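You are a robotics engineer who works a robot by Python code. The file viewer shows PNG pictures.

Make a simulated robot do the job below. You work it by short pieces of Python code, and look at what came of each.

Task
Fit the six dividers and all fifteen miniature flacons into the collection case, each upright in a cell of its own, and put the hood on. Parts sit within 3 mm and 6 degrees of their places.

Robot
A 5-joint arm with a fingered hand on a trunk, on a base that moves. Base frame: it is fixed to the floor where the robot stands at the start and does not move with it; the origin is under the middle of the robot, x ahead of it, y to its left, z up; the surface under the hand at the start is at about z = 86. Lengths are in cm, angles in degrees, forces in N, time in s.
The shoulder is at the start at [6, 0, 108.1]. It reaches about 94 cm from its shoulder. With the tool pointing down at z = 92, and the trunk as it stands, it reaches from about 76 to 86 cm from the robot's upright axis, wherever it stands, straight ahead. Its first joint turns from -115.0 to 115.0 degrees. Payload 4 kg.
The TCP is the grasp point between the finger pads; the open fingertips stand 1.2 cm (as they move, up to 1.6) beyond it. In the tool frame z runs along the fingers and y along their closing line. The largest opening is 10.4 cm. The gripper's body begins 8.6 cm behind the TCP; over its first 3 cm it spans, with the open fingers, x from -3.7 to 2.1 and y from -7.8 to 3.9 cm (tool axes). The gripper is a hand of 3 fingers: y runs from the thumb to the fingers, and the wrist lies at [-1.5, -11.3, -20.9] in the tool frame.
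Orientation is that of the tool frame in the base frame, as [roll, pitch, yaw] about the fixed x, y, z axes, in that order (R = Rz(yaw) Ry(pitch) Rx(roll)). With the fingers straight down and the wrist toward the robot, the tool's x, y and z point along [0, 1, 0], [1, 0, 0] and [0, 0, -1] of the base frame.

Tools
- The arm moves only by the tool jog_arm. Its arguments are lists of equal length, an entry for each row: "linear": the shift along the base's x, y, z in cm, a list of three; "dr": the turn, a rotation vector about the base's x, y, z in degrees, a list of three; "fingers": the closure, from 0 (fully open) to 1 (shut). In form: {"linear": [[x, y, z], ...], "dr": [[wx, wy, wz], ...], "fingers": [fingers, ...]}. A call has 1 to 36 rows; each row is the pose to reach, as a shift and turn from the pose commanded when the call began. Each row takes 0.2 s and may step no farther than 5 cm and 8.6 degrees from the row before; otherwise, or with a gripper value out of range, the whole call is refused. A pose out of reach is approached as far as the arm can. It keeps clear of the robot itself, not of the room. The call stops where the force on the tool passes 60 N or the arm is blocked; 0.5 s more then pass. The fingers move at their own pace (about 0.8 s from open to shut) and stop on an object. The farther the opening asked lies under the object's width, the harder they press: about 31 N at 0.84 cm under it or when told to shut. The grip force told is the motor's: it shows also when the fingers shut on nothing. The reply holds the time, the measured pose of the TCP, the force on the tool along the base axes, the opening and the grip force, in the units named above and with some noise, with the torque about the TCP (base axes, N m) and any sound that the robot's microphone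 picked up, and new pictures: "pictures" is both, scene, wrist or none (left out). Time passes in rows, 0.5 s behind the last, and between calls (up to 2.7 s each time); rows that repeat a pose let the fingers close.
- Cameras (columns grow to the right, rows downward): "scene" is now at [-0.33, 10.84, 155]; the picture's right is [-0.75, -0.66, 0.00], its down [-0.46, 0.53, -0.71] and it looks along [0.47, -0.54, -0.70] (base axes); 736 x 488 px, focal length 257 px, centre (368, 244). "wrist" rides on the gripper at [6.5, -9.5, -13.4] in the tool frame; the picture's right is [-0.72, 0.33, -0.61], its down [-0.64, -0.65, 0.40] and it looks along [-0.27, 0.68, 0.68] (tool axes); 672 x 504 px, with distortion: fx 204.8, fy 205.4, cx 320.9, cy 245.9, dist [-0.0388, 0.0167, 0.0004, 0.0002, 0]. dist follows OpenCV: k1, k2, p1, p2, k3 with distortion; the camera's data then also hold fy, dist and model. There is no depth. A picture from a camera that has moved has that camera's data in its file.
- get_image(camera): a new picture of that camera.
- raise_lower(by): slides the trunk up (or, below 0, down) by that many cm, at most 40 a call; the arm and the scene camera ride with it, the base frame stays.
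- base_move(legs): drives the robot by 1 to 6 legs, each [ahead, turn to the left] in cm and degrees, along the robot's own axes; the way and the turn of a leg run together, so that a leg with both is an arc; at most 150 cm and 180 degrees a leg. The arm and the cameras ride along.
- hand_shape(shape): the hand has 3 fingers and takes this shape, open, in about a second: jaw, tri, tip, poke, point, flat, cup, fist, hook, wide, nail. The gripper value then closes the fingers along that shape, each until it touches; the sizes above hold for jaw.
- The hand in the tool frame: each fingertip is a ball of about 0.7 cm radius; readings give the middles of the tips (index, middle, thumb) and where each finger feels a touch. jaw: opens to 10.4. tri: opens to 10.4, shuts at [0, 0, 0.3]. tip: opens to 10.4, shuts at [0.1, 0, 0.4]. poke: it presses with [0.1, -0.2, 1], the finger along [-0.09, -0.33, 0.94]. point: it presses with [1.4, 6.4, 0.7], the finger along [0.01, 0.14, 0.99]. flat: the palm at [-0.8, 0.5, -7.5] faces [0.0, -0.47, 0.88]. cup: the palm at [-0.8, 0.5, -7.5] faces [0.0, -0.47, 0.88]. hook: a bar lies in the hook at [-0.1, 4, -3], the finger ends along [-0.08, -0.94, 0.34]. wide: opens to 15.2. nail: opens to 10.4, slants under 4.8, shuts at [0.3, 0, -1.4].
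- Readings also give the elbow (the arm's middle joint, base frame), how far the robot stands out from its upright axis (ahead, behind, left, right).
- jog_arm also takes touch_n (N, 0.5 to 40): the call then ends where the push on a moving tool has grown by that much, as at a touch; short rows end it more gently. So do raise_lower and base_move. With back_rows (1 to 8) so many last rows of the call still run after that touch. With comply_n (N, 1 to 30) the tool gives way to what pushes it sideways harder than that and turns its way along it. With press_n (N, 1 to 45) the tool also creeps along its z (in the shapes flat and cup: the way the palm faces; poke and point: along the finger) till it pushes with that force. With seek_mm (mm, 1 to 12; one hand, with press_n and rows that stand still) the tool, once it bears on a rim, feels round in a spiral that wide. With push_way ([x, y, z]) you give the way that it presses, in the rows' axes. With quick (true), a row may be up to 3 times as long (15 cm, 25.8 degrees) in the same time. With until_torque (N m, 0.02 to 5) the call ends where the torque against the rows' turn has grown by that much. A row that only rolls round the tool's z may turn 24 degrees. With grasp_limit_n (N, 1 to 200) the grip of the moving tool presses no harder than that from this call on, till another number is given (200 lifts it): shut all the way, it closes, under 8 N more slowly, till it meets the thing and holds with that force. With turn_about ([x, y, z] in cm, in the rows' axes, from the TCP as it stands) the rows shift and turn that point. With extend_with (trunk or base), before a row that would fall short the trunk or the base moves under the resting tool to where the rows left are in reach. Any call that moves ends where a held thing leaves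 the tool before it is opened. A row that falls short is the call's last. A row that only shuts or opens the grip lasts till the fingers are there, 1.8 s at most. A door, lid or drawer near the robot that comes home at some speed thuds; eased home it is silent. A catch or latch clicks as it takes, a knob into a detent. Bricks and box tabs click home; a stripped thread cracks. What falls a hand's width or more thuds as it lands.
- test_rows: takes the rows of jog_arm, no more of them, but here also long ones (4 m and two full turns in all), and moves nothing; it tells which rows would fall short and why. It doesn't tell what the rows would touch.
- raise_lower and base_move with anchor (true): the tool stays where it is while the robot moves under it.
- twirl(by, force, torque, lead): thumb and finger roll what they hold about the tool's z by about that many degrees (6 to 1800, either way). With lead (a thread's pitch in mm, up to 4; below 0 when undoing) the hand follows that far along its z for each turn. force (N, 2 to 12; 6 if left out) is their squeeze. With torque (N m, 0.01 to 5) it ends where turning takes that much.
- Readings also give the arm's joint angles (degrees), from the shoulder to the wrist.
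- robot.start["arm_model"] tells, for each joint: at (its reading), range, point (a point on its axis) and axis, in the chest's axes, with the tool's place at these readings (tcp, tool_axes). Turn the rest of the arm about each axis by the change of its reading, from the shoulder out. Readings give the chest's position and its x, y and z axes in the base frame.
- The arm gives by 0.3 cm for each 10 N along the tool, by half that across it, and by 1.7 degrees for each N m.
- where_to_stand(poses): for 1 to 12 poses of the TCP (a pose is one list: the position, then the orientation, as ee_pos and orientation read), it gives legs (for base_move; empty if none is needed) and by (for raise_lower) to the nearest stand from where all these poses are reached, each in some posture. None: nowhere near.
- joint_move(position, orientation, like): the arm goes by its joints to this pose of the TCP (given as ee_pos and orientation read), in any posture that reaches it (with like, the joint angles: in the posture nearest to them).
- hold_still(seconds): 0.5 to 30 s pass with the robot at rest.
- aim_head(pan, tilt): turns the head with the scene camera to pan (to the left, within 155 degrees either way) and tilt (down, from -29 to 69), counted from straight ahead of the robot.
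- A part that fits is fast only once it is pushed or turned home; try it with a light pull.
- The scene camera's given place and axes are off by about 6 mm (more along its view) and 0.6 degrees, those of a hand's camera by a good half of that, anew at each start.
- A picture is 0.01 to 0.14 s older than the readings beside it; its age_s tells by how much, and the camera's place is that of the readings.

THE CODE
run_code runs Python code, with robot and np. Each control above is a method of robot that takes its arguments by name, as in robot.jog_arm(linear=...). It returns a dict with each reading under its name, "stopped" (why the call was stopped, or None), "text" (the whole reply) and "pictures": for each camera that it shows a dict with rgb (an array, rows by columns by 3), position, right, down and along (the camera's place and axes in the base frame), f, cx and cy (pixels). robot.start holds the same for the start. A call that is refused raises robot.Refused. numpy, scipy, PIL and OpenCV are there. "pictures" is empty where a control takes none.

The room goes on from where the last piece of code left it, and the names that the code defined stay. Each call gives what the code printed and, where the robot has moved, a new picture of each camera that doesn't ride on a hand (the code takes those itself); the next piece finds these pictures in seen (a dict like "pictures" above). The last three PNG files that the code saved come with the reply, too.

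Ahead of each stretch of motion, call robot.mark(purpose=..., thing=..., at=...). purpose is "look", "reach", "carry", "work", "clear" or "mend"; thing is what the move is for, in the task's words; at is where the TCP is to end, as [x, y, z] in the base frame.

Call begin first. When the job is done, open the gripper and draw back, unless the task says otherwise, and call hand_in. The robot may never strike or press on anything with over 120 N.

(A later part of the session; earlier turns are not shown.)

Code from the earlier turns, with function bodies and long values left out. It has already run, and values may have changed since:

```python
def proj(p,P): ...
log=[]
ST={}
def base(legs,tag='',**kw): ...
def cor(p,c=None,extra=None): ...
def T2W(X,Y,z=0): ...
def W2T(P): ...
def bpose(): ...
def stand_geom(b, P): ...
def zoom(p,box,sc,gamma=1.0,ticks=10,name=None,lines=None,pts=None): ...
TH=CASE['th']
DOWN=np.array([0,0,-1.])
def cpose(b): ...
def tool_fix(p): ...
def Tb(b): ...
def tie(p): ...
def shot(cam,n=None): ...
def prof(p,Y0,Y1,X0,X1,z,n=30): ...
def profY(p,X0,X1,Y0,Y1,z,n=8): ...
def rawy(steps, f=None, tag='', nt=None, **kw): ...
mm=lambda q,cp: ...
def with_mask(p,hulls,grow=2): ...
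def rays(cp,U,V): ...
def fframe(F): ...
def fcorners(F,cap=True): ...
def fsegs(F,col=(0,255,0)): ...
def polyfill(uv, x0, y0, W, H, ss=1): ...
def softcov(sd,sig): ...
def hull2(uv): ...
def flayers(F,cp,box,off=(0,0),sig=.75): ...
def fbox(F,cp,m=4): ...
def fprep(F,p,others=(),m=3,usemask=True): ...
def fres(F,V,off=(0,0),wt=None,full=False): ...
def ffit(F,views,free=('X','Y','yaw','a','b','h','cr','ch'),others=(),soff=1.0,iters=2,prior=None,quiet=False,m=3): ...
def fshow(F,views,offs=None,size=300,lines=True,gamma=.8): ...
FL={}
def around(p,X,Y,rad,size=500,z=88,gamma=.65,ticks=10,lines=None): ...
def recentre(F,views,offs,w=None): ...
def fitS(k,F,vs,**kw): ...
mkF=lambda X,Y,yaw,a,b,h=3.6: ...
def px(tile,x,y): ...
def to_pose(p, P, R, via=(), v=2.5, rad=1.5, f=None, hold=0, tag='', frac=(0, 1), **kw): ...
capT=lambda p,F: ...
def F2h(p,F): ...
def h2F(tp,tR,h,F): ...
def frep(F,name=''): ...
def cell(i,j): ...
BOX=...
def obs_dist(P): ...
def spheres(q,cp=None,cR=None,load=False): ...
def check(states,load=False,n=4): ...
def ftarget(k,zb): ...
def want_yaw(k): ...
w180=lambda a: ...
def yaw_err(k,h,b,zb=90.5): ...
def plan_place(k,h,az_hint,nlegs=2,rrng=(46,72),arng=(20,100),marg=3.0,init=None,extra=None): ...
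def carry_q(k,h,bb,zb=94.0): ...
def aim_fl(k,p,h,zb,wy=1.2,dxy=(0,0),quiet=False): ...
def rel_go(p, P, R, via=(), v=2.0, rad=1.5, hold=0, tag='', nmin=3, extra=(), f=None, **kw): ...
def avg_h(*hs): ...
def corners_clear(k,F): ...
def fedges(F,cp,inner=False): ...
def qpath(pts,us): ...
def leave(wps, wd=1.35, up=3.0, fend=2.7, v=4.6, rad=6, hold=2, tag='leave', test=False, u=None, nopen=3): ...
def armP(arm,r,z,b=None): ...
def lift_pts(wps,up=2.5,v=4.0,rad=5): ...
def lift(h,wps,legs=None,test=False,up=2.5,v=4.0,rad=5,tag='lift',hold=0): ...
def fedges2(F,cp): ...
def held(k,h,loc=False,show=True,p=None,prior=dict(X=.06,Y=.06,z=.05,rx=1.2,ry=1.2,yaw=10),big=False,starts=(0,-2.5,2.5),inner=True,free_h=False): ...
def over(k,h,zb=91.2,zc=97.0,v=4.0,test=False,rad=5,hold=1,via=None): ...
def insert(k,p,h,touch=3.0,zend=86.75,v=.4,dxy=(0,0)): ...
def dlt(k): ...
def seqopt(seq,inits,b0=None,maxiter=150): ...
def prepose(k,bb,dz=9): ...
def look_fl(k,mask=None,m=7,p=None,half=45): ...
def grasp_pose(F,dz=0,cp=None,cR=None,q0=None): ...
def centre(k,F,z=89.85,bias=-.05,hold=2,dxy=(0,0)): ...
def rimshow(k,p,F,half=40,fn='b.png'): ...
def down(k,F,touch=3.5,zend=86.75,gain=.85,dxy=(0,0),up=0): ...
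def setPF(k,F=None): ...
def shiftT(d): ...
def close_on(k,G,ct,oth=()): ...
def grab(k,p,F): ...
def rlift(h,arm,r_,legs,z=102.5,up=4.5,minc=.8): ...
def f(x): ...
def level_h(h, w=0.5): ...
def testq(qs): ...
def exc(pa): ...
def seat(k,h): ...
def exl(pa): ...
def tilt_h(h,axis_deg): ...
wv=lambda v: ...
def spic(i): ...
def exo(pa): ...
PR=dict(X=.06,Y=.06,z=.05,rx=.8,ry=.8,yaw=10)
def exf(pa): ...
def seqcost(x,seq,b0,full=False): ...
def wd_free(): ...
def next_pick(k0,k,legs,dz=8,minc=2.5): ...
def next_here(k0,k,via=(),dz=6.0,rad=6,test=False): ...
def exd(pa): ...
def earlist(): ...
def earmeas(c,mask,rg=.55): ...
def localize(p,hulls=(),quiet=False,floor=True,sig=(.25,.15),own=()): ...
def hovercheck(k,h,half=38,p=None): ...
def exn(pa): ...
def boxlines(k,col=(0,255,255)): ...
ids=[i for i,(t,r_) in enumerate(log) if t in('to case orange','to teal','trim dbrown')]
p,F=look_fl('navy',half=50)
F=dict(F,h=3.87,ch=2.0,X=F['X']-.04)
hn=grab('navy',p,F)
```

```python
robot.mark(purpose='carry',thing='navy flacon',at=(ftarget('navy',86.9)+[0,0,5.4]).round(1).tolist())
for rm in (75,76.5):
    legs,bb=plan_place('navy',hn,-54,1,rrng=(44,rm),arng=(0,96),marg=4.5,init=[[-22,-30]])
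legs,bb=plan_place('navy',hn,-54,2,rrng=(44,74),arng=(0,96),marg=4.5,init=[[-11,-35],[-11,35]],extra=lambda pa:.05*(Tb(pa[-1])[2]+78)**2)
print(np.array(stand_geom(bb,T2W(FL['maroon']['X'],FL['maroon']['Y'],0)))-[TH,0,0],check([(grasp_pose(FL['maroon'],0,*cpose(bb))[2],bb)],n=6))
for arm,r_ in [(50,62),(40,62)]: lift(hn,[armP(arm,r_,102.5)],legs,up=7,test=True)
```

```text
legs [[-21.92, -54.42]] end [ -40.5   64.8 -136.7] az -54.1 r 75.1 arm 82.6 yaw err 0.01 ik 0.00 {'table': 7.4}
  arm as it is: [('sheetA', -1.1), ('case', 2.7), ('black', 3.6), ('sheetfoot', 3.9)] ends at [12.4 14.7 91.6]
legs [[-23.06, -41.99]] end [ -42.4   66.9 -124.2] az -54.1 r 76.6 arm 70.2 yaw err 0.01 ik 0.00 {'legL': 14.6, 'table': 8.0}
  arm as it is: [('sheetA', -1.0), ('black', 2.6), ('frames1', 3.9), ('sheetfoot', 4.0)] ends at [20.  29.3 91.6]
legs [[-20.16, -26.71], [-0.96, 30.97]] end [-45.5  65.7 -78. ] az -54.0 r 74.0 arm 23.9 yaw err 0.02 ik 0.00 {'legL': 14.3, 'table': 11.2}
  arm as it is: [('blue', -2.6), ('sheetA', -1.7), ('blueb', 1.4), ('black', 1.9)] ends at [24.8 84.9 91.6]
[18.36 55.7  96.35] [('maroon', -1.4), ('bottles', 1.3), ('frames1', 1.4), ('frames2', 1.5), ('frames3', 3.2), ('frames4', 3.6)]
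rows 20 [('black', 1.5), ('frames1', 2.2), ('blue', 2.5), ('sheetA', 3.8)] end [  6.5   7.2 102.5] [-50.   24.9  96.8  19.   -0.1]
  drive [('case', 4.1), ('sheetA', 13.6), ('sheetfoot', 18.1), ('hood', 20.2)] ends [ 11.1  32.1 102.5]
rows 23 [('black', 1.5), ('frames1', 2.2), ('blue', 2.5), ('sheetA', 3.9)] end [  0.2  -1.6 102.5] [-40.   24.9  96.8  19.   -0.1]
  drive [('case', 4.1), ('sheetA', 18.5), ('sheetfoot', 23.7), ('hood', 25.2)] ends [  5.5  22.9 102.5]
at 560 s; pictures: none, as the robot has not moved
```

```python
r=lift(hn,[armP(45,64,103)],legs,up=7.5,hold=2)
p,F,h=held('navy',hn,prior=dict(X=.1,Y=.1,z=.05,rx=1.,ry=1.,yaw=10),starts=(0,-3,3),free_h=True); print(r['fingertips']); print('on table',np.degrees(np.arctan2(hn[1][1,0],hn[1][0,0])))
exm=lambda pa:.05*(Tb(pa[-1])[2]+78)**2
legs,bb=plan_place('navy',level_h(h,.4),-54,2,rrng=(44,74),arng=(0,96),marg=4.5,init=legs,extra=exm)
print(np.array(stand_geom(bb,T2W(FL['maroon']['X'],FL['maroon']['Y'],0)))-[TH,0,0])
```

```text
rows 22 [('black', 1.5), ('frames1', 2.2), ('blue', 2.5), ('sheetA', 4.0)] end [  5.1   1.4 103. ] [-45.   27.7  91.6  21.4  -0.1]
  drive [('case', 4.6), ('sheetA', 14.6), ('sheetfoot', 19.0), ('hood', 21.9)] ends [ 10.2  26.3 103. ]
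STOP: None time_s 564.4 | ee_pos [23.97, -54.78, 102.87] | orientation [177.7, 0.1, 45.9] | wrist_force [0.1, 0.0, -1.2] | ft_torque [-0.05, 0.02, -0.01] | width 0.55 | grip_force 8.5 | joint angles [-44.9, 28.1, 0.0, 91.0, 0.0, 21.5, -0.1] | robot x, y, heading [-23.16, -5.49, -89.2] | chest position [-23.3, -5.19, 109.25]
  >> mean force: [0.72, -0.5, -1.37]
  >> touch: [[0.4, 0.76, 0.36], [-0.5, 0.41, 0.38], [0.07, -0.56, 0.32]]
  >> joints allow a turn about the tool's z of: [0.0, 0.0]
navy 97/109 cap 5.15 1.15 bottom [ 5.14  1.23 97.41] yaw -72.4 tilt X 0.1 Y -0.9
   in hand: cap [-0.01  0.1  -0.46] axis [ 0.7 -3. ] yaw 125.3 h 3.96 [np.float64(-72.4), np.float64(-72.4), np.float64(-72.4)]
[[0.62, 1.25, 0.43], [-1.1, 0.46, 0.4], [-0.01, -1.13, 0.3]]
on table 126.0995003073769
legs [[-21.34, -32.83], [-1.0, 37.07]] end [-44.3  66.7 -78. ] az -55.3 r 74.0 arm 22.7 yaw err 0.02 ik 0.00 {'legL': 12.7, 'table': 9.8}
  arm as it is: [('case', 4.6), ('sheetA', 13.4), ('sheetfoot', 17.5), ('hood', 22.8)] ends at [ 11.7  27.  103. ]
[17.84 54.18 95.85]
at 564 s; pictures: scene, a.png
```

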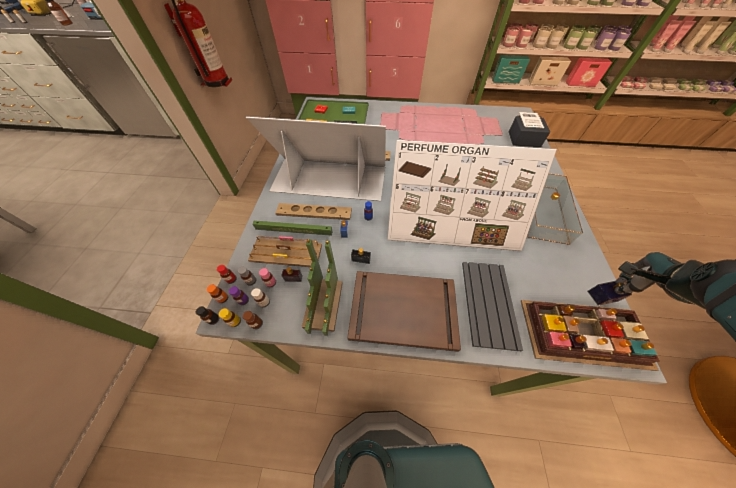

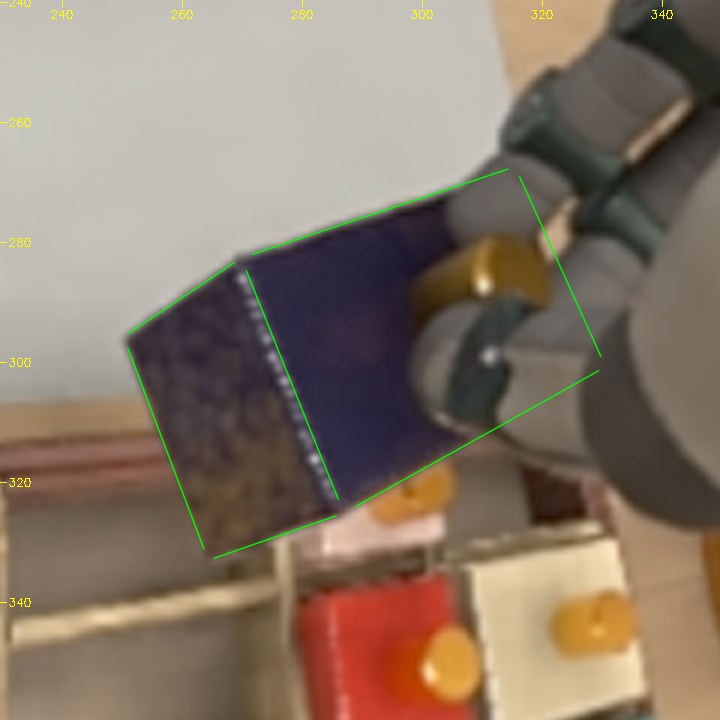

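```python
FL['navy']['h']=3.93; hn=h
r=base(legs,'to case navy'); print(Tb(bpose()))
p,F,h=held('navy',hn,prior=PR,starts=(0,-3,3)); hn=level_h(h,.3); er=yaw_err('navy',hn,bpose()); print(er)
if abs(er[0])<2.6:
    r=over('navy',hn,zb=91.3,zc=97.5,v=4.0,hold=3)
    p,F,h,F0=hovercheck('navy',hn,45)
```

```text
STOP: None time_s 568.1 | ee_pos [32.93, -30.13, 103.07] | orientation [177.9, 0.0, 49.8] | wrist_force [0.5, 0.2, -1.3] | ft_torque [0.04, 0.03, 0.0] | width 0.53 | grip_force 8.0 | joint angles [-44.9, 28.2, 0.0, 90.8, 0.0, 21.9, -0.1] | robot x, y, heading [-17.6, 16.03, -85.1] | chest position [-17.57, 16.35, 109.22]
  >> touch: [[0.45, 0.85, 0.37], [-0.63, 0.51, 0.42], [0.11, -0.45, 0.23]]
[-44.41  66.96 -78.34]
navy 91/106 cap 11.39 26.78 bottom [11.32 26.77 97.46] yaw -69.3 tilt X 0.8 Y 0.1
   in hand: cap [ 0.04  0.07 -0.42] axis [-0.39 -2.65] yaw 126.0 h 3.93 [np.float64(-69.3), np.float64(-69.3), np.float64(-69.3)]
(np.float64(-1.604009887888708), array([-23.02,  49.98,  65.34,  25.13,   0.43]), np.float64(4.1413112008251566e-14))
rows 14 [('sheetA', 14.1), ('sheetfoot', 18.3), ('hood', 20.6), ('frames1', 27.6)]
STOP: None time_s 571.6 | ee_pos [19.01, -54.49, 96.71] | orientation [177.3, -0.2, 27.6] | wrist_force [1.1, -0.5, -2.6] | ft_torque [0.01, 0.01, 0.01] | width 0.53 | grip_force 7.6 | joint angles [-23.0, 49.2, 0.0, 65.6, 0.0, 25.5, 0.3] | robot x, y, heading [-17.6, 16.03, -85.2] | chest position [-17.57, 16.35, 109.22]
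  >> mean force: [-0.19, -0.14, -1.53]
  >> touch: [[0.41, 0.71, 0.48], [-0.53, 0.49, 0.3], [0.05, -0.53, 0.3]]
  >> joints allow a turn about the tool's z of: [0.0, 0.0]
loc: shift [ 0.04 -0.07 -0.04] rot [ 0.   -0.07 -0.06] score 126 [(53, 0.08), (64, 0.1), (1, 1.04)] ears [-0.1 -0.6 -0.6] [(5, -2), (-2, 12), (3, 12)]
navy 86/108 cap 0.47 0.85 bottom [ 0.5   0.76 91.18] yaw -92.1 tilt X -0.4 Y 1.1
   in hand: cap [ 0.07  0.02 -0.4 ] axis [-0.42 -1.61] yaw 126.5 h 3.93 [np.float64(-92.1), np.float64(-92.4), np.float64(-91.2)]
   room -X 0.17 +X -0.05 -Y 0.02 +Y 0.17
   by the earlier hold cap 0.46 0.81 bottom [ 0.46  0.79 91.2 ] yaw -91.5 tilt X -0.0 Y 0.2
   room -X 0.15 +X 0.02 -Y 0.07 +Y 0.15
cmd [ 0.33  0.86 96.81] meas [ 0.31  0.96 96.71] pic [ 0.36  0.89 96.74]
at 572 s; pictures: scene, a.png, b.png
```

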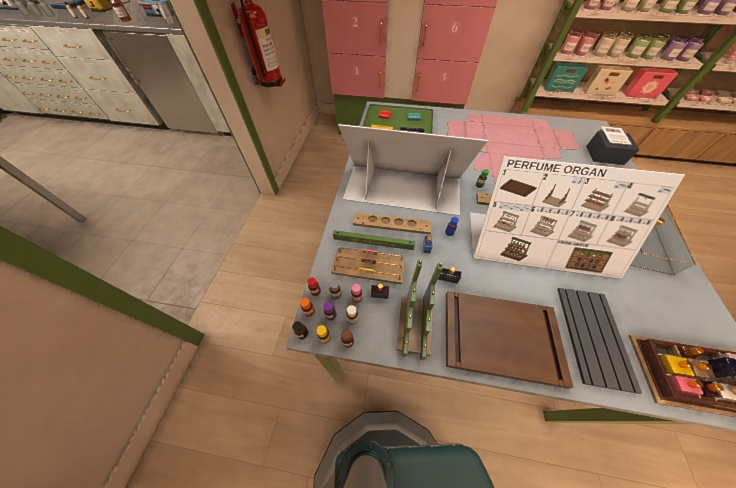

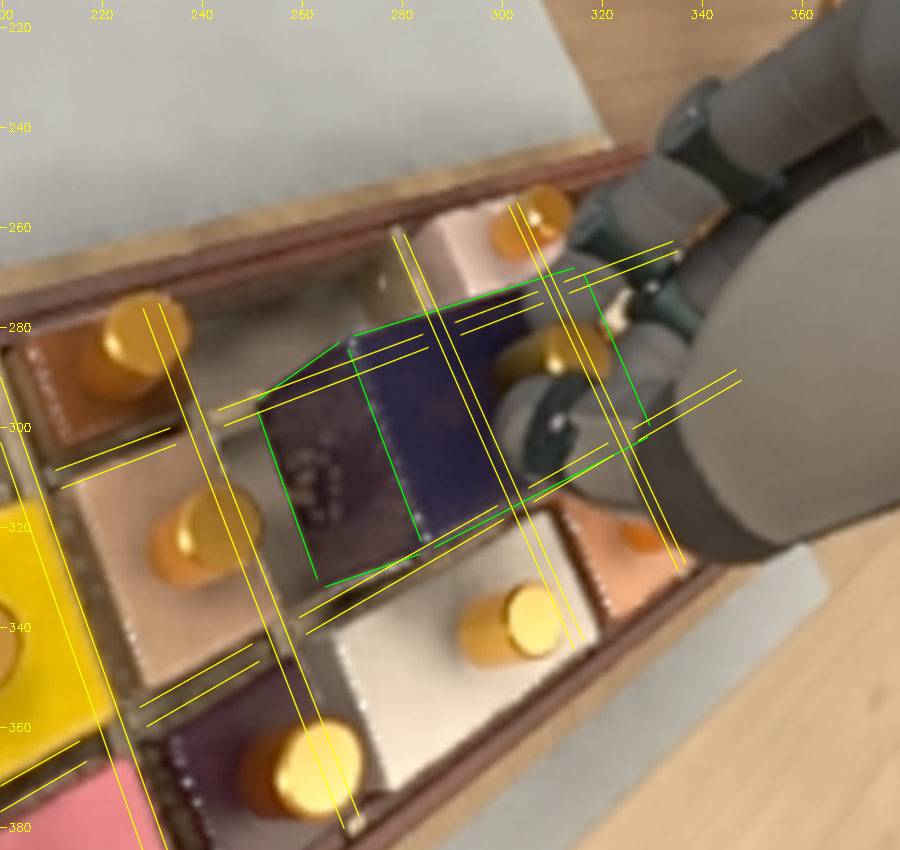

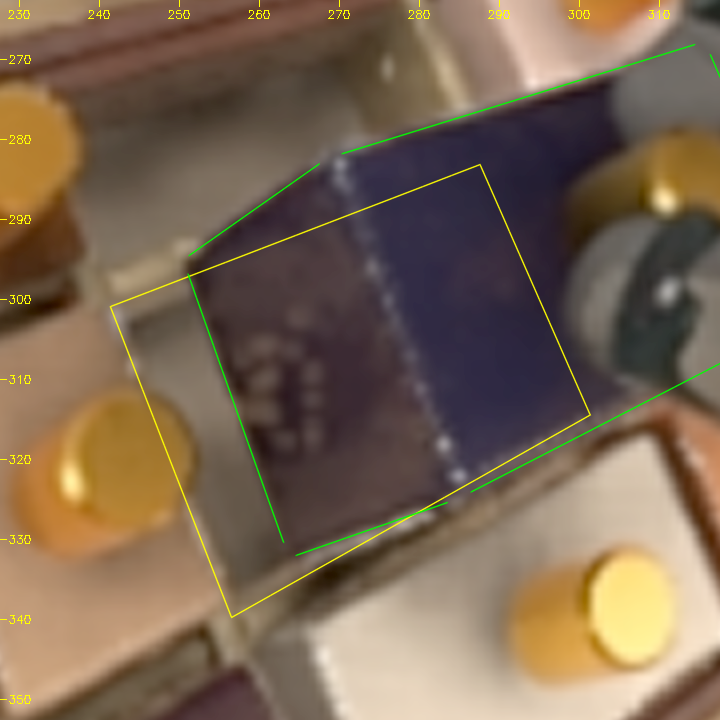

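```python
hn=avg_h(hn,h)
P,R=aim_fl('navy',p,hn,89.92,wy=1.8)
r=rel_go(p,P,R,v=.45,nmin=3,hold=3,tag='centre navy')
p,F,h,F0=hovercheck('navy',hn,45)
```

```text
aim [ 0.38  0.94 95.47] [-23.2  50.6  64.9  25.5  -1.5] left: yaw -0.3 tilt [1.  0.7]
STOP: None time_s 573.1 | ee_pos [19.02, -54.71, 95.51] | orientation [178.1, 0.7, 28.7] | wrist_force [-0.2, 0.0, -1.6] | ft_torque [0.01, 0.01, 0.0] | width 0.53 | grip_force 8.6 | joint angles [-23.1, 50.6, 0.0, 64.7, 0.0, 25.8, -1.1] | robot x, y, heading [-17.6, 16.03, -85.2] | chest position [-17.57, 16.34, 109.22]
  >> mean force: [-0.34, -0.36, -1.55]
  >> touch: [[0.36, 0.84, 0.44], [-0.6, 0.39, 0.47], [0.12, -0.52, 0.34]]
  >> joints allow a turn about the tool's z of: [0.0, 0.0]
loc: shift [-0.02 -0.03  0.04] rot [-0.06 -0.09 -0.08] score 163 [(88, 0.12), (64, 0.12), (1, 0.95)] ears [-1.1  0.1 -0.3 -0.5] [(5, 7), (5, -2), (-2, 12), (3, 12)]
navy 80/108 cap 0.45 0.82 bottom [ 0.4   0.75 89.97] yaw -91.1 tilt X 0.5 Y 0.9
   in hand: cap [ 0.06  0.02 -0.39] axis [-0.36 -1.65] yaw 126.8 h 3.93 [np.float64(-91.1), np.float64(-91.1), np.float64(-90.6)]
   room -X 0.11 +X 0.10 -Y 0.04 +Y 0.21
   by the earlier hold cap 0.45 0.81 bottom [ 0.39  0.76 89.99] yaw -90.6 tilt X 0.8 Y 0.6
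   room -X 0.12 +X 0.14 -Y 0.07 +Y 0.21
cmd [ 0.36  0.9  95.55] meas [ 0.35  0.74 95.51] pic [ 0.42  0.85 95.46]
at 573 s; pictures: scene, a.png, b.png
```

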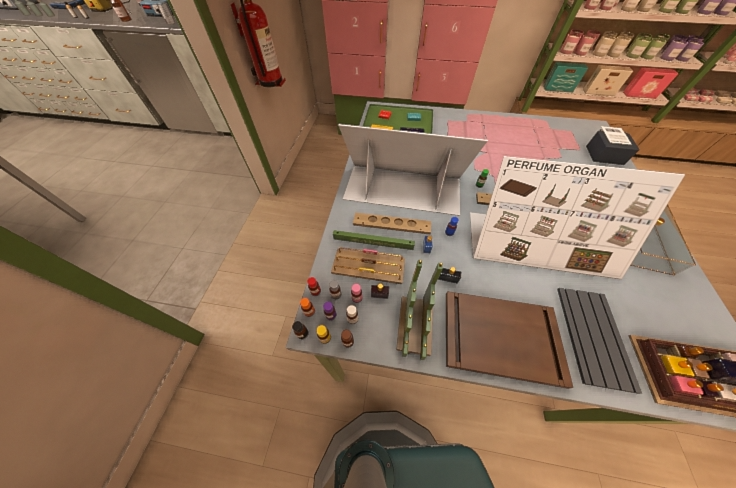

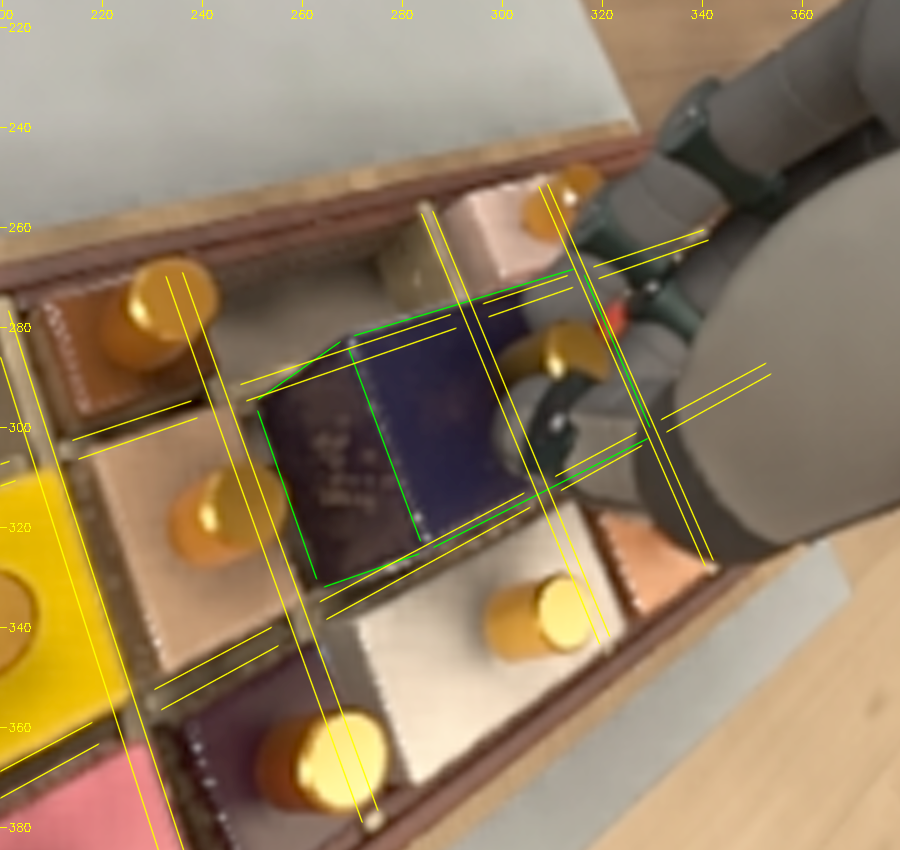

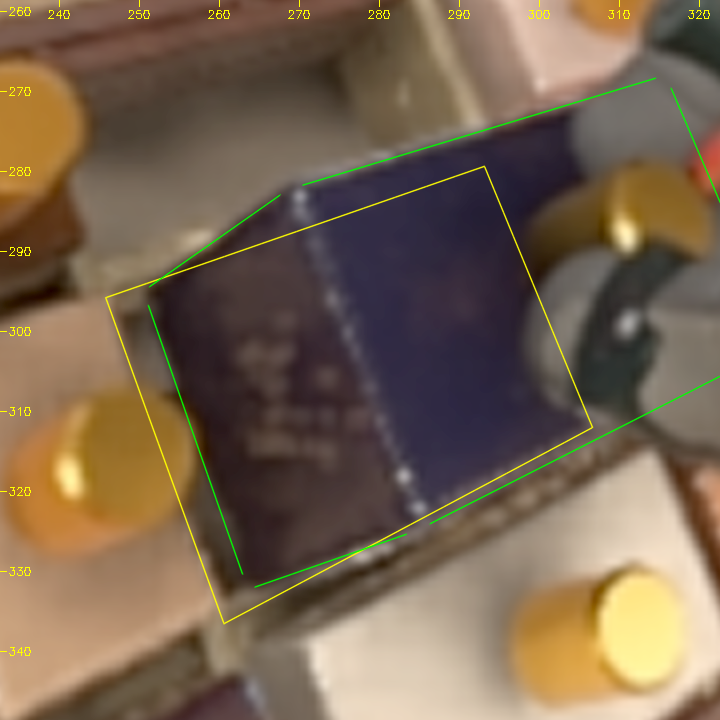

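```python
hn=avg_h(hn,h)
r=down('navy',h2F(*tool_fix(p),hn,FL['navy']),gain=.9,zend=86.85,touch=4)
p2,F2=seat('navy',hn)
```

```text
STOP: None time_s 575.4 | ee_pos [18.94, -54.59, 92.53] | orientation [177.9, 0.7, 28.8] | wrist_force [0.5, 0.8, 0.1] | ft_torque [0.01, 0.01, 0.0] | width 0.55 | grip_force 7.8 | joint angles [-23.1, 52.8, 0.0, 65.9, 0.0, 22.4, -1.1] | robot x, y, heading [-17.6, 16.03, -85.2] | chest position [-17.58, 16.37, 109.23]
  >> touch: [[0.32, 0.77, 0.39], [-0.61, 0.43, 0.33], [0.06, -0.48, 0.28]]
  >> joints allow a turn about the tool's z of: [0.0, 0.0]
   shift -0.01 0.06 went -2.98 of -3.13
loc: shift [ 0.06 -0.05 -0.04] rot [-0.07 -0.16 -0.03] score 169 [(86, 0.11), (77, 0.09), (1, 1.21)] ears [ 0.1 -0.5 -1. ] [(5, -2), (-2, 12), (3, 12)]
navy cap 0.39 0.85 bottom [ 0.33  0.78 86.97] yaw -90.9 tilt X 0.7 Y 0.8
   room -X 0.05 +X 0.18 -Y 0.08 +Y 0.18
at 575 s; pictures: scene, b.png
```

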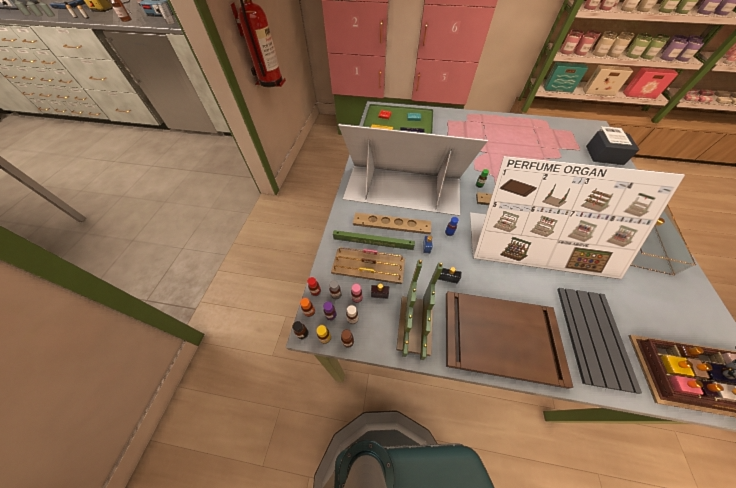

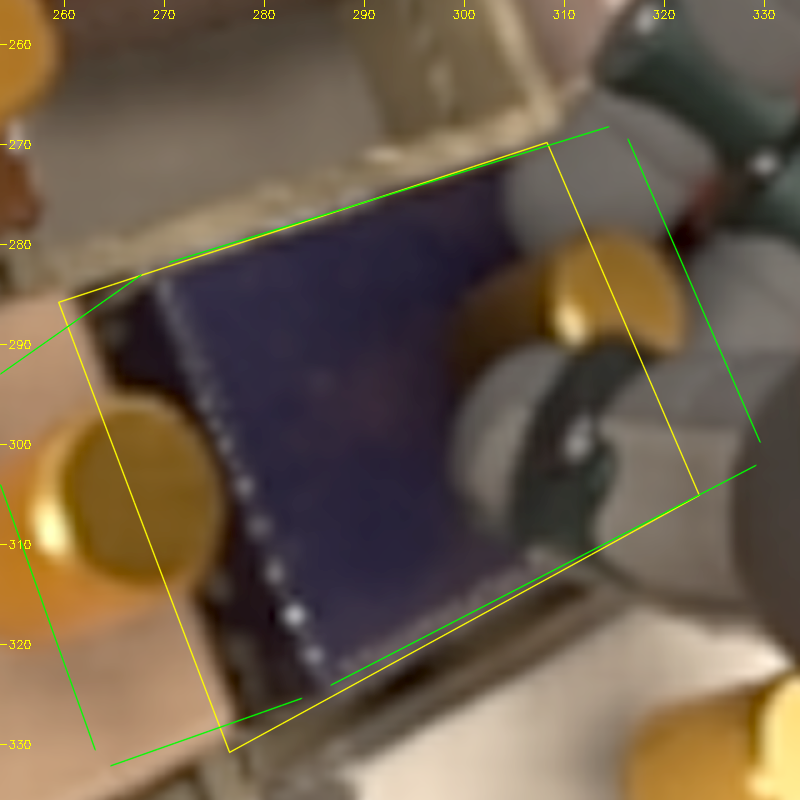

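```python
setPF('navy',F2)
P,R,q,e=grasp_pose(FL['maroon'],7)
for via in ([T2W(3,50,111),T2W(7.5,80,112)],[T2W(-2,50,104),T2W(-2,68,105),T2W(1,80,104)],[T2W(0,52,108),T2W(3,72,109),T2W(6.5,80,106)]):
    next_here('navy','maroon',via=via,dz=7,rad=7,test=True)
ps=shot('scene'); c=cor(ps); zoom(c,(330,240,470,370),6,.8,20,'a.png',lines=boxlines('bottles')+fsegs(FL['maroon'])+boxlines('frames1'))
```

```text
[ 7.96 78.95 98.38] [-95.98  17.35 116.12   7.24  -0.  ] (np.float64(10.822436244666758), np.float64(54.190710455885686), np.float64(95.98075829484748)) [('maroon', -1.4), ('bottles', 1.3), ('frames1', 1.5), ('frames2', 1.5)]
rows 31 [('frames1', 1.7), ('frames2', 4.1), ('bottles', 5.2), ('maroon', 5.6)]
[ 7.96 78.95 98.38] [-95.98  17.35 116.12   7.24  -0.  ] (np.float64(10.822436244666758), np.float64(54.190710455885686), np.float64(95.98075829484748)) [('maroon', -1.4), ('bottles', 1.3), ('frames1', 1.5), ('frames2', 1.5)]
rows 30 [('frames1', 1.7), ('frames2', 4.1), ('bottles', 5.2), ('maroon', 5.6)]
[ 7.96 78.95 98.38] [-95.98  17.35 116.12   7.24  -0.  ] (np.float64(10.822436244666758), np.float64(54.190710455885686), np.float64(95.98075829484748)) [('maroon', -1.4), ('bottles', 1.3), ('frames1', 1.5), ('frames2', 1.5)]
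rows 30 [('frames1', 1.7), ('frames2', 4.1), ('bottles', 5.2), ('maroon', 5.6)]
at 575 s; pictures: scene, a.png
```

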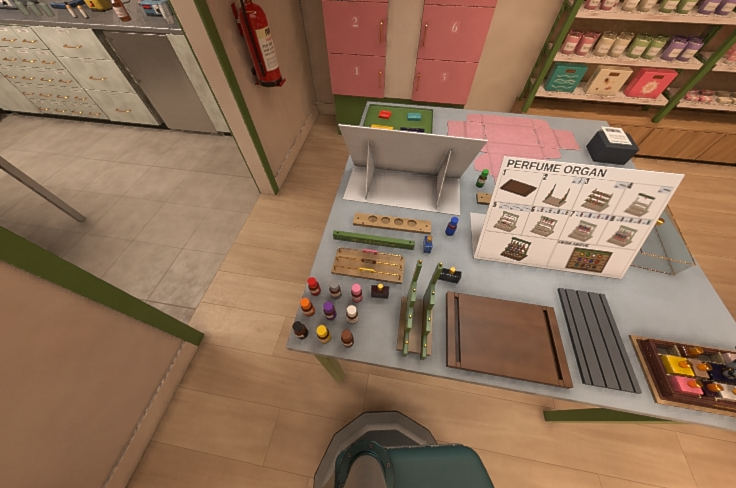

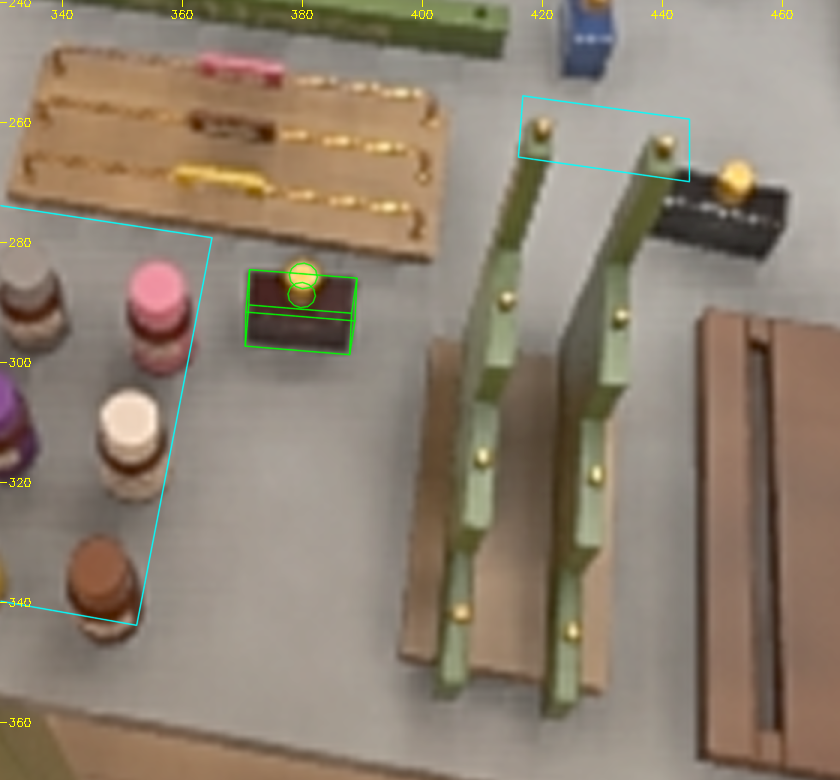

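```python
r=next_here('navy','maroon',via=[T2W(-1,52,107),T2W(1,71,108),T2W(6,81,105)],dz=7,rad=7)
p,F=look_fl('maroon',half=45)
```

```text
[ 7.96 78.95 98.38] [-95.98  17.35 116.12   7.24  -0.  ] (np.float64(10.822436244666758), np.float64(54.190710455885686), np.float64(95.98075829484748)) [('maroon', -1.4), ('bottles', 1.3), ('frames1', 1.5), ('frames2', 1.5)]
rows 30 [('frames1', 1.7), ('frames2', 4.1), ('bottles', 5.2), ('maroon', 5.6)]
STOP: None time_s 582.0 | ee_pos [35.88, 22.01, 98.49] | orientation [178.0, 0.1, 101.1] | wrist_force [-0.2, -0.5, -0.2] | ft_torque [-0.04, 0.01, -0.01] | width 2.77 | grip_force 0.1 | joint angles [-96.0, 17.0, 0.0, 116.1, 0.0, 7.9, -0.2] | robot x, y, heading [-17.6, 16.03, -85.2] | chest position [-17.58, 16.37, 109.22]
  >> mean force: [-0.02, 0.23, 0.05]
  >> joints allow a turn about the tool's z of: [0.0, 0.0]
X=8.04(0.01) Y=78.79(0.00) yaw=96.07(0.15) h=4.02(0.02) ch=1.97(0.01) rms [15.6] offs [[0.0, 0.0]]
X=7.75(0.01) Y=78.87(0.00) yaw=95.08(0.16) a=4.73(0.01) b=1.91(0.02) h=4.61(0.03) ch=1.89(0.02) rms [15.2] offs [[0.0, 0.0]]
   moved from the estimate by [-0.04 -0.05  1.52] dims 4.91 2.1
at 582 s; pictures: scene, c.png, a.png, b.png
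```

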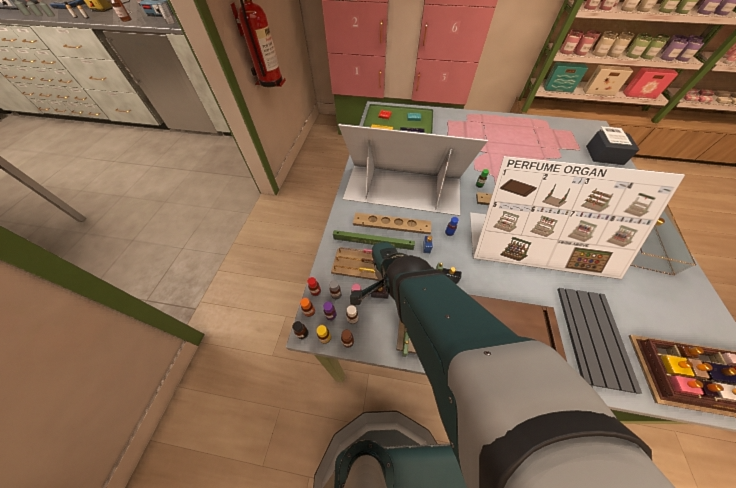

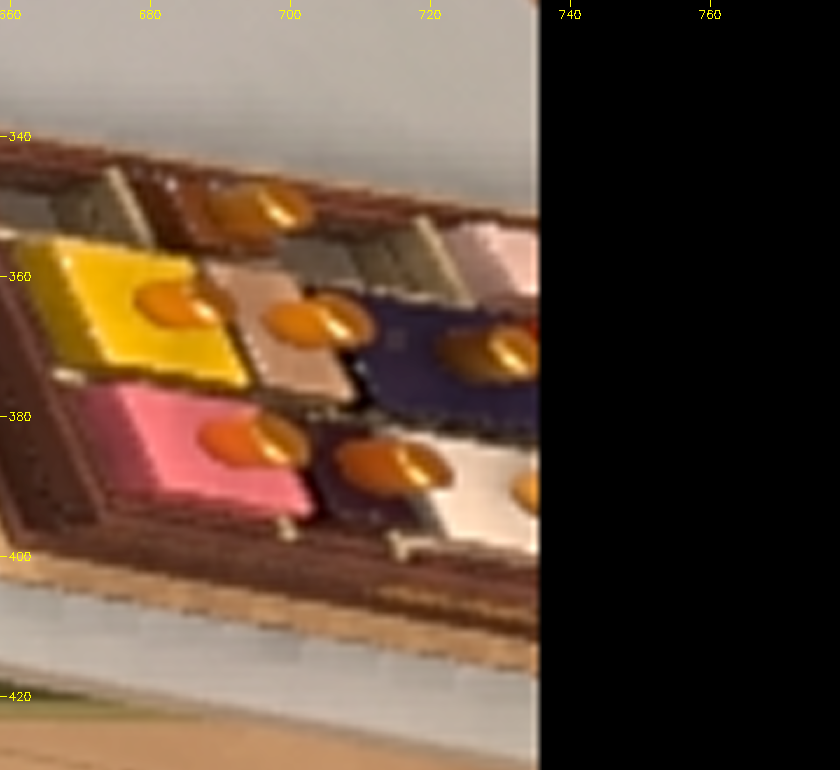

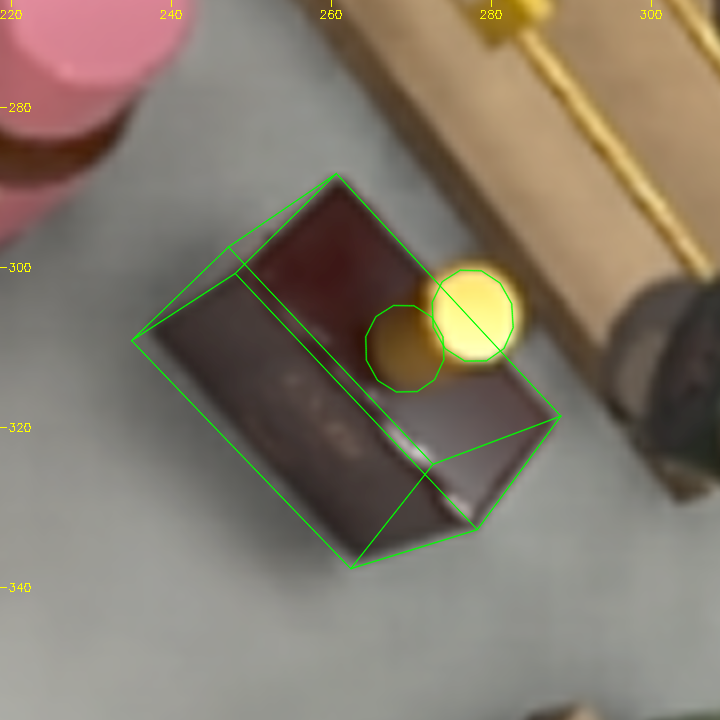

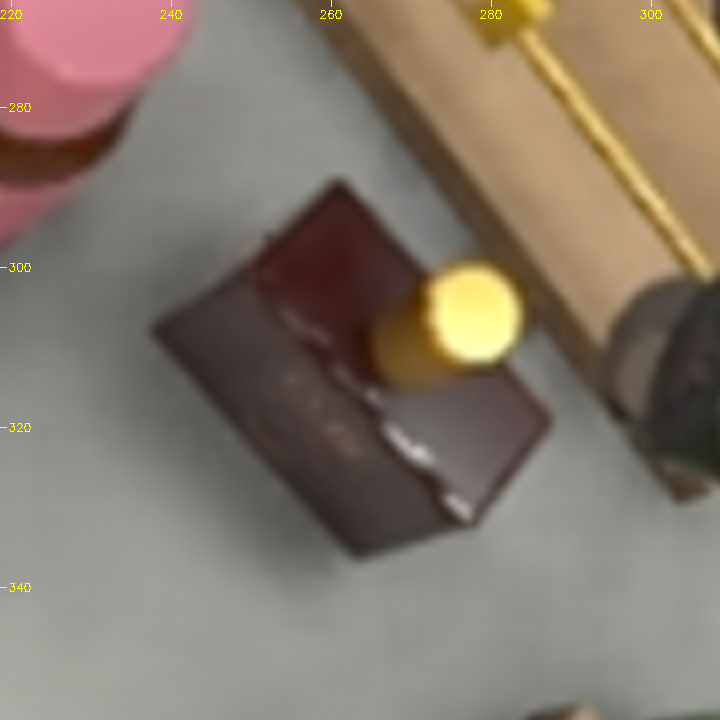

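```python
F=dict(F,h=3.88,ch=2.0,X=F['X']+.08,Y=F['Y']-.02)
hm=grab('maroon',p,F)
```

```text
STOP: None time_s 583.6 | ee_pos [35.85, 21.96, 91.43] | orientation [177.9, -0.2, 100.4] | wrist_force [-0.5, 0.2, -0.5] | ft_torque [-0.01, 0.0, -0.02] | width 2.77 | grip_force 0.1 | joint angles [-95.9, 25.6, 0.0, 118.1, 0.0, -2.7, 0.4] | robot x, y, heading [-17.6, 16.03, -85.2] | chest position [-17.57, 16.37, 109.22]
  >> mean force: [-0.16, -0.28, -0.03]
  >> joints allow a turn about the tool's z of: [0.0, 0.0]
X=8.13(0.01) Y=78.83(0.00) yaw=93.67(0.19) rms [9.9] offs [[0.0, 0.0]]
cap top in tool [-0.06  0.13 -0.64]
STOP: None time_s 585.4 | ee_pos [35.84, 22.06, 91.41] | orientation [177.9, -0.3, 100.5] | wrist_force [-0.1, 0.0, -0.8] | ft_torque [0.03, 0.03, 0.04] | width 0.81 | grip_force 5.9 | joint angles [-96.0, 25.6, 0.0, 118.0, 0.0, -2.8, 0.5] | robot x, y, heading [-17.6, 16.03, -85.2] | chest position [-17.57, 16.37, 109.22]
  >> mean force: [-0.09, 0.22, 0.32]
  >> touch: [[0.36, 0.78, 0.31], [-0.6, 0.57, 0.37], [0.0, -0.53, 0.31]]
  >> joints allow a turn about the tool's z of: [0.0, 0.0]
[[0.54, 1.19, 0.43], [-1.09, 0.74, 0.42], [0.02, -1.06, 0.28]]
X=8.22(0.00) Y=78.97(0.00) yaw=90.52(0.14) rms [9.] offs [[0.0, 0.0]]
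cap top in tool [-0.16  0.23 -0.54]
at 585 s; pictures: scene, b.png, a.png
```

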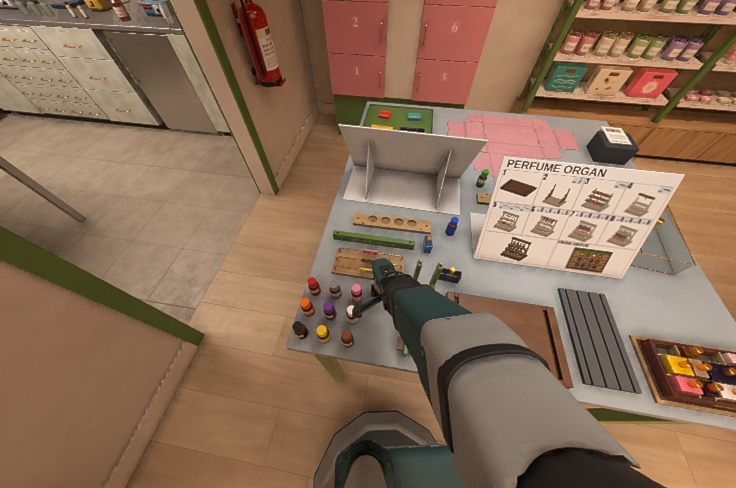

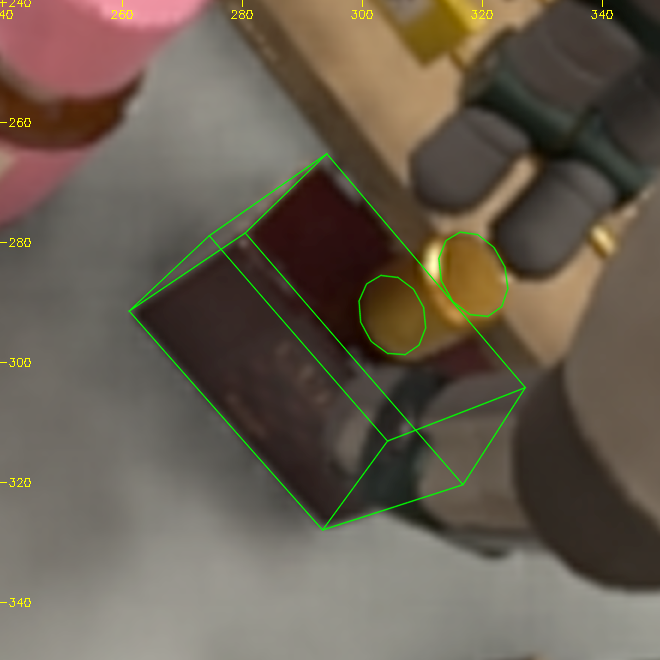

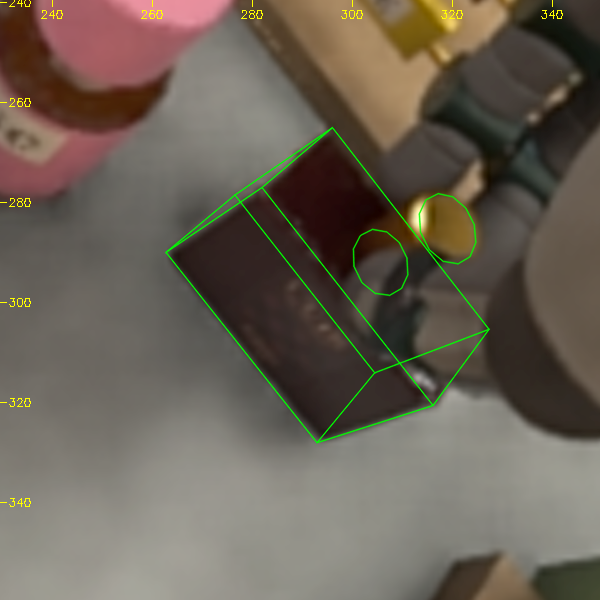

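```python
robot.mark(purpose='carry',thing='maroon flacon',at=(ftarget('maroon',86.9)+[0,0,5.4]).round(1).tolist())
for nl,init in ((1,[[88,0]]),(2,[[44,-25],[44,25]])):
    legs,bb=plan_place('maroon',hm,17,nl,rrng=(46,72),arng=(20,96),marg=5,init=init)
    for Pc in (T2W(0,79,109.5),T2W(-1,78,111)):
        lift(hm,[Pc],legs,up=9,test=True)
```

```text
legs [[87.52, -19.25]] end [-41.3 -20.1 -97.6] az 18.4 r 49.1 arm 116.0 yaw err -4.21 ik 3.39 {'legR': -0.2, 'table': 6.6}
  arm as it is: [('frames1', -5.7), ('frames2', -3.9), ('frames3', -3.2), ('frames4', -2.8)] ends at [ 12.1 -26.   91.4]
rows 10 [('bottles', 0.8), ('frames1', 1.4), ('frames4', 2.6), ('frames2', 3.1)] end [ -0.   79.  109.5] [-99.   -3.6 121.6  23.    0.4]
  drive [('frames1', 1.8), ('frames2', 4.2), ('frames3', 8.7), ('case', 11.1)] ends [  4.6 -23.4 109.5]
rows 10 [('bottles', 0.8), ('frames1', 1.4), ('frames4', 2.6), ('frames2', 3.1)] end [ -1.  78. 111.] [-98.2  -6.8 122.2  25.5   0.4]
  drive [('frames1', 2.9), ('frames2', 5.8), ('frames3', 10.2), ('case', 12.6)] ends [  3.3 -24.  111. ]
legs [[5.97, -22.59], [80.76, 21.85]] end [-44.4 -19.2 -79.1] az 17.0 r 49.9 arm 96.1 yaw err -0.00 ik 0.00 {'legR': 5.0, 'legL': 12.9, 'table': 10.6}
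  arm as it is: [('frames1', -5.1), ('frames2', -4.6), ('frames3', -3.2), ('frames4', -3.0)] ends at [ 8.2 -7.9 91.4]
rows 10 [('bottles', 0.8), ('frames1', 1.4), ('frames4', 2.6), ('frames2', 3.1)] end [ -0.   79.  109.5] [-99.   -3.6 121.6  23.    0.4]
  drive [('frames1', 1.8), ('frames2', 4.2), ('frames3', 8.7), ('bottles', 11.1)] ends [  0.2  -7.8 109.5]
rows 10 [('bottles', 0.8), ('frames1', 1.4), ('frames4', 2.6), ('frames2', 3.1)] end [ -1.  78. 111.] [-98.2  -6.8 122.2  25.5   0.4]
  drive [('frames1', 3.1), ('frames2', 5.8), ('frames3', 10.2), ('case', 12.6)] ends [ -0.8  -8.8 111. ]
at 585 s; pictures: none, as the robot has not moved
```

```python
Pc=T2W(-1.5,78,111)
pts,t=lift_pts([Pc],9); Q=qpath(pts,[hm[1]@DOWN]*len(pts)); t=testq(Q); print(t[:100])
if t.startswith('every'):
    r=lift(hm,[Pc],legs,up=9,hold=2)
    p,F,h=held('maroon',hm,prior=dict(X=.1,Y=.1,z=.05,rx=1.,ry=1.,yaw=10),starts=(0,-3,3),free_h=True); print(r['fingertips']); print('on table',np.degrees(np.arctan2(hm[1][1,0],hm[1][0,0])))
    legs,bb=plan_place('maroon',level_h(h,.4),17,2,rrng=(48,72),arng=(20,95),marg=5.5,init=legs)
```

```text
every row is in reach
fingertips at the last pose, as now bent (base frame): [[27.4, 23.1, 110.6], [
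rows 10 [('bottles', 0.8), ('frames1', 1.4), ('frames4', 2.6), ('frames2', 3.1)] end [ -1.5  78.  111. ] [-98.5  -7.5 123.   25.5   0.4]
  drive [('frames1', 3.6), ('frames2', 5.8), ('frames3', 10.2), ('case', 12.6)] ends [ -1.3  -8.8 111. ]
STOP: None time_s 588.5 | ee_pos [26.19, 22.26, 110.92] | orientation [177.9, -0.4, 102.9] | wrist_force [-0.9, -0.7, -1.3] | ft_torque [0.0, -0.01, 0.02] | width 0.74 | grip_force 8.2 | joint angles [-98.6, -7.8, 0.0, 123.4, 0.0, 25.2, 0.7] | robot x, y, heading [-17.6, 16.03, -85.2] | chest position [-17.58, 16.37, 109.22]
  >> mean force: [-0.12, -0.01, -0.66]
  >> touch: [[0.42, 0.81, 0.33], [-0.76, 0.5, 0.42], [0.05, -0.5, 0.33]]
  >> joints allow a turn about the tool's z of: [0.0, 0.0]
maroon 71/103 cap -1.53 77.97 bottom [ -1.47  77.9  105.62] yaw 93.2 tilt X -0.6 Y 0.8
   in hand: cap [-0.1   0.19 -0.74] axis [-1.33 -1.8 ] yaw 16.5 h 4.03 [np.float64(93.2), np.float64(93.2), np.float64(93.8)]
[[0.54, 1.19, 0.43], [-1.21, 0.82, 0.31], [0.0, -1.01, 0.22]]
on table 16.81555274066187
legs [[65.0, -24.0], [22.34, 24.71]] end [-44.8 -19.7 -77.6] az 17.4 r 50.3 arm 95.0 yaw err -0.00 ik 0.00 {'legR': 5.5, 'table': 8.9}
  arm as it is: [('frames1', 3.5), ('frames2', 5.7), ('frames3', 10.2), ('case', 12.6)] ends at [ -2.2  -8.1 110.9]
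at 589 s; pictures: scene, a.png
```

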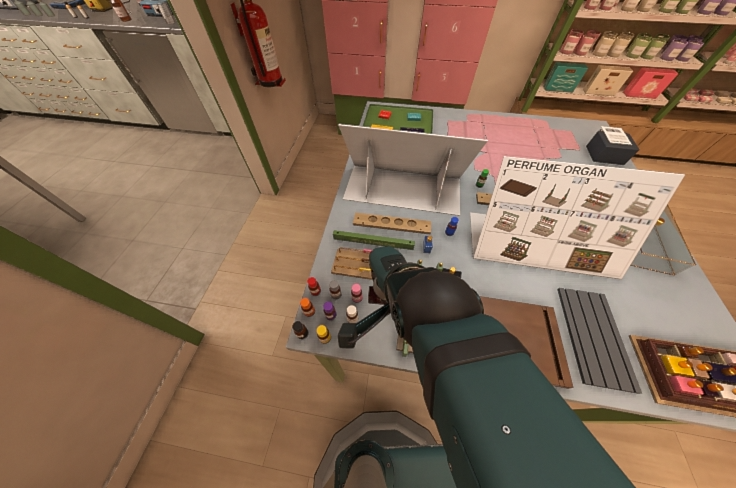

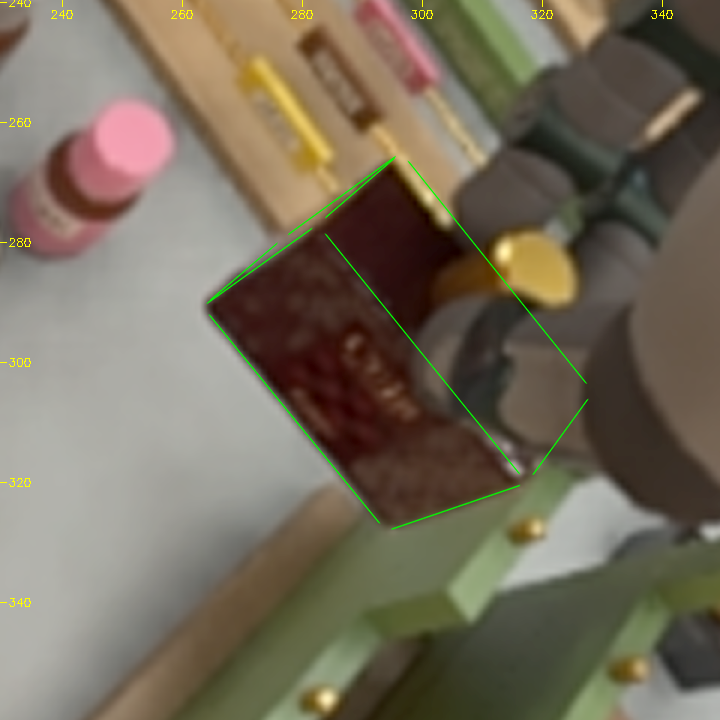

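```python
FL['maroon']['h']=3.97; hm=h
r=base(legs,'to case maroon'); print(Tb(bpose()),W2T(ST['p']))
p,F,h=held('maroon',hm,prior=PR,starts=(0,-3,3)); hm=level_h(h,.3); er=yaw_err('maroon',hm,bpose()); print(er)
over('maroon',hm,zb=90.35,zc=98,v=3.5,test=True)
```

```text
STOP: None time_s 593.7 | ee_pos [15.52, -62.31, 110.92] | orientation [177.9, -0.1, 104.7] | wrist_force [-0.3, 0.7, 0.1] | ft_torque [0.0, 0.0, 0.02] | width 0.63 | grip_force 8.4 | joint angles [-98.7, -7.8, 0.0, 123.4, 0.0, 25.3, 0.3] | robot x, y, heading [-28.05, -69.22, -83.8] | chest position [-28.12, -69.17, 109.2]
  >> touch: [[0.39, 0.71, 0.39], [-0.53, 0.52, 0.41], [0.03, -0.46, 0.4]]
[-44.75 -19.2  -77.02] [ -2.23  -7.22 110.92]
maroon 76/99 cap -2.09 -7.20 bottom [ -2.02  -7.21 105.65] yaw 98.1 tilt X -0.8 Y 0.1
   in hand: cap [-0.06  0.15 -0.72] axis [-0.5  -1.36] yaw 13.4 h 3.97 [np.float64(98.1), np.float64(98.1), np.float64(98.1)]
(np.float64(3.0605560612961966), array([-93.95,  14.64, 125.39,   1.33,   0.56]), np.float64(1.3747339374287118e-13))
rows 10 [('hood', 21.2), ('sheetA', 24.7), ('knob', 34.1), ('sheetfoot', 35.9)]
[[ -1.7  -7.4 110.2]
 [ -0.6  -7.7 108.8]
 [  1.   -8.2 106.7]
 [  2.7  -8.7 103.9]
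 [  3.5  -9.  101.3]
 [  3.8  -9.1  99.1]
 [  3.8  -9.1  97.4]
 [  3.8  -9.1  96.3]
 [  3.8  -9.1  95.7]
 [  3.8  -9.1  95.6]]
at 594 s; pictures: scene, a.png
```

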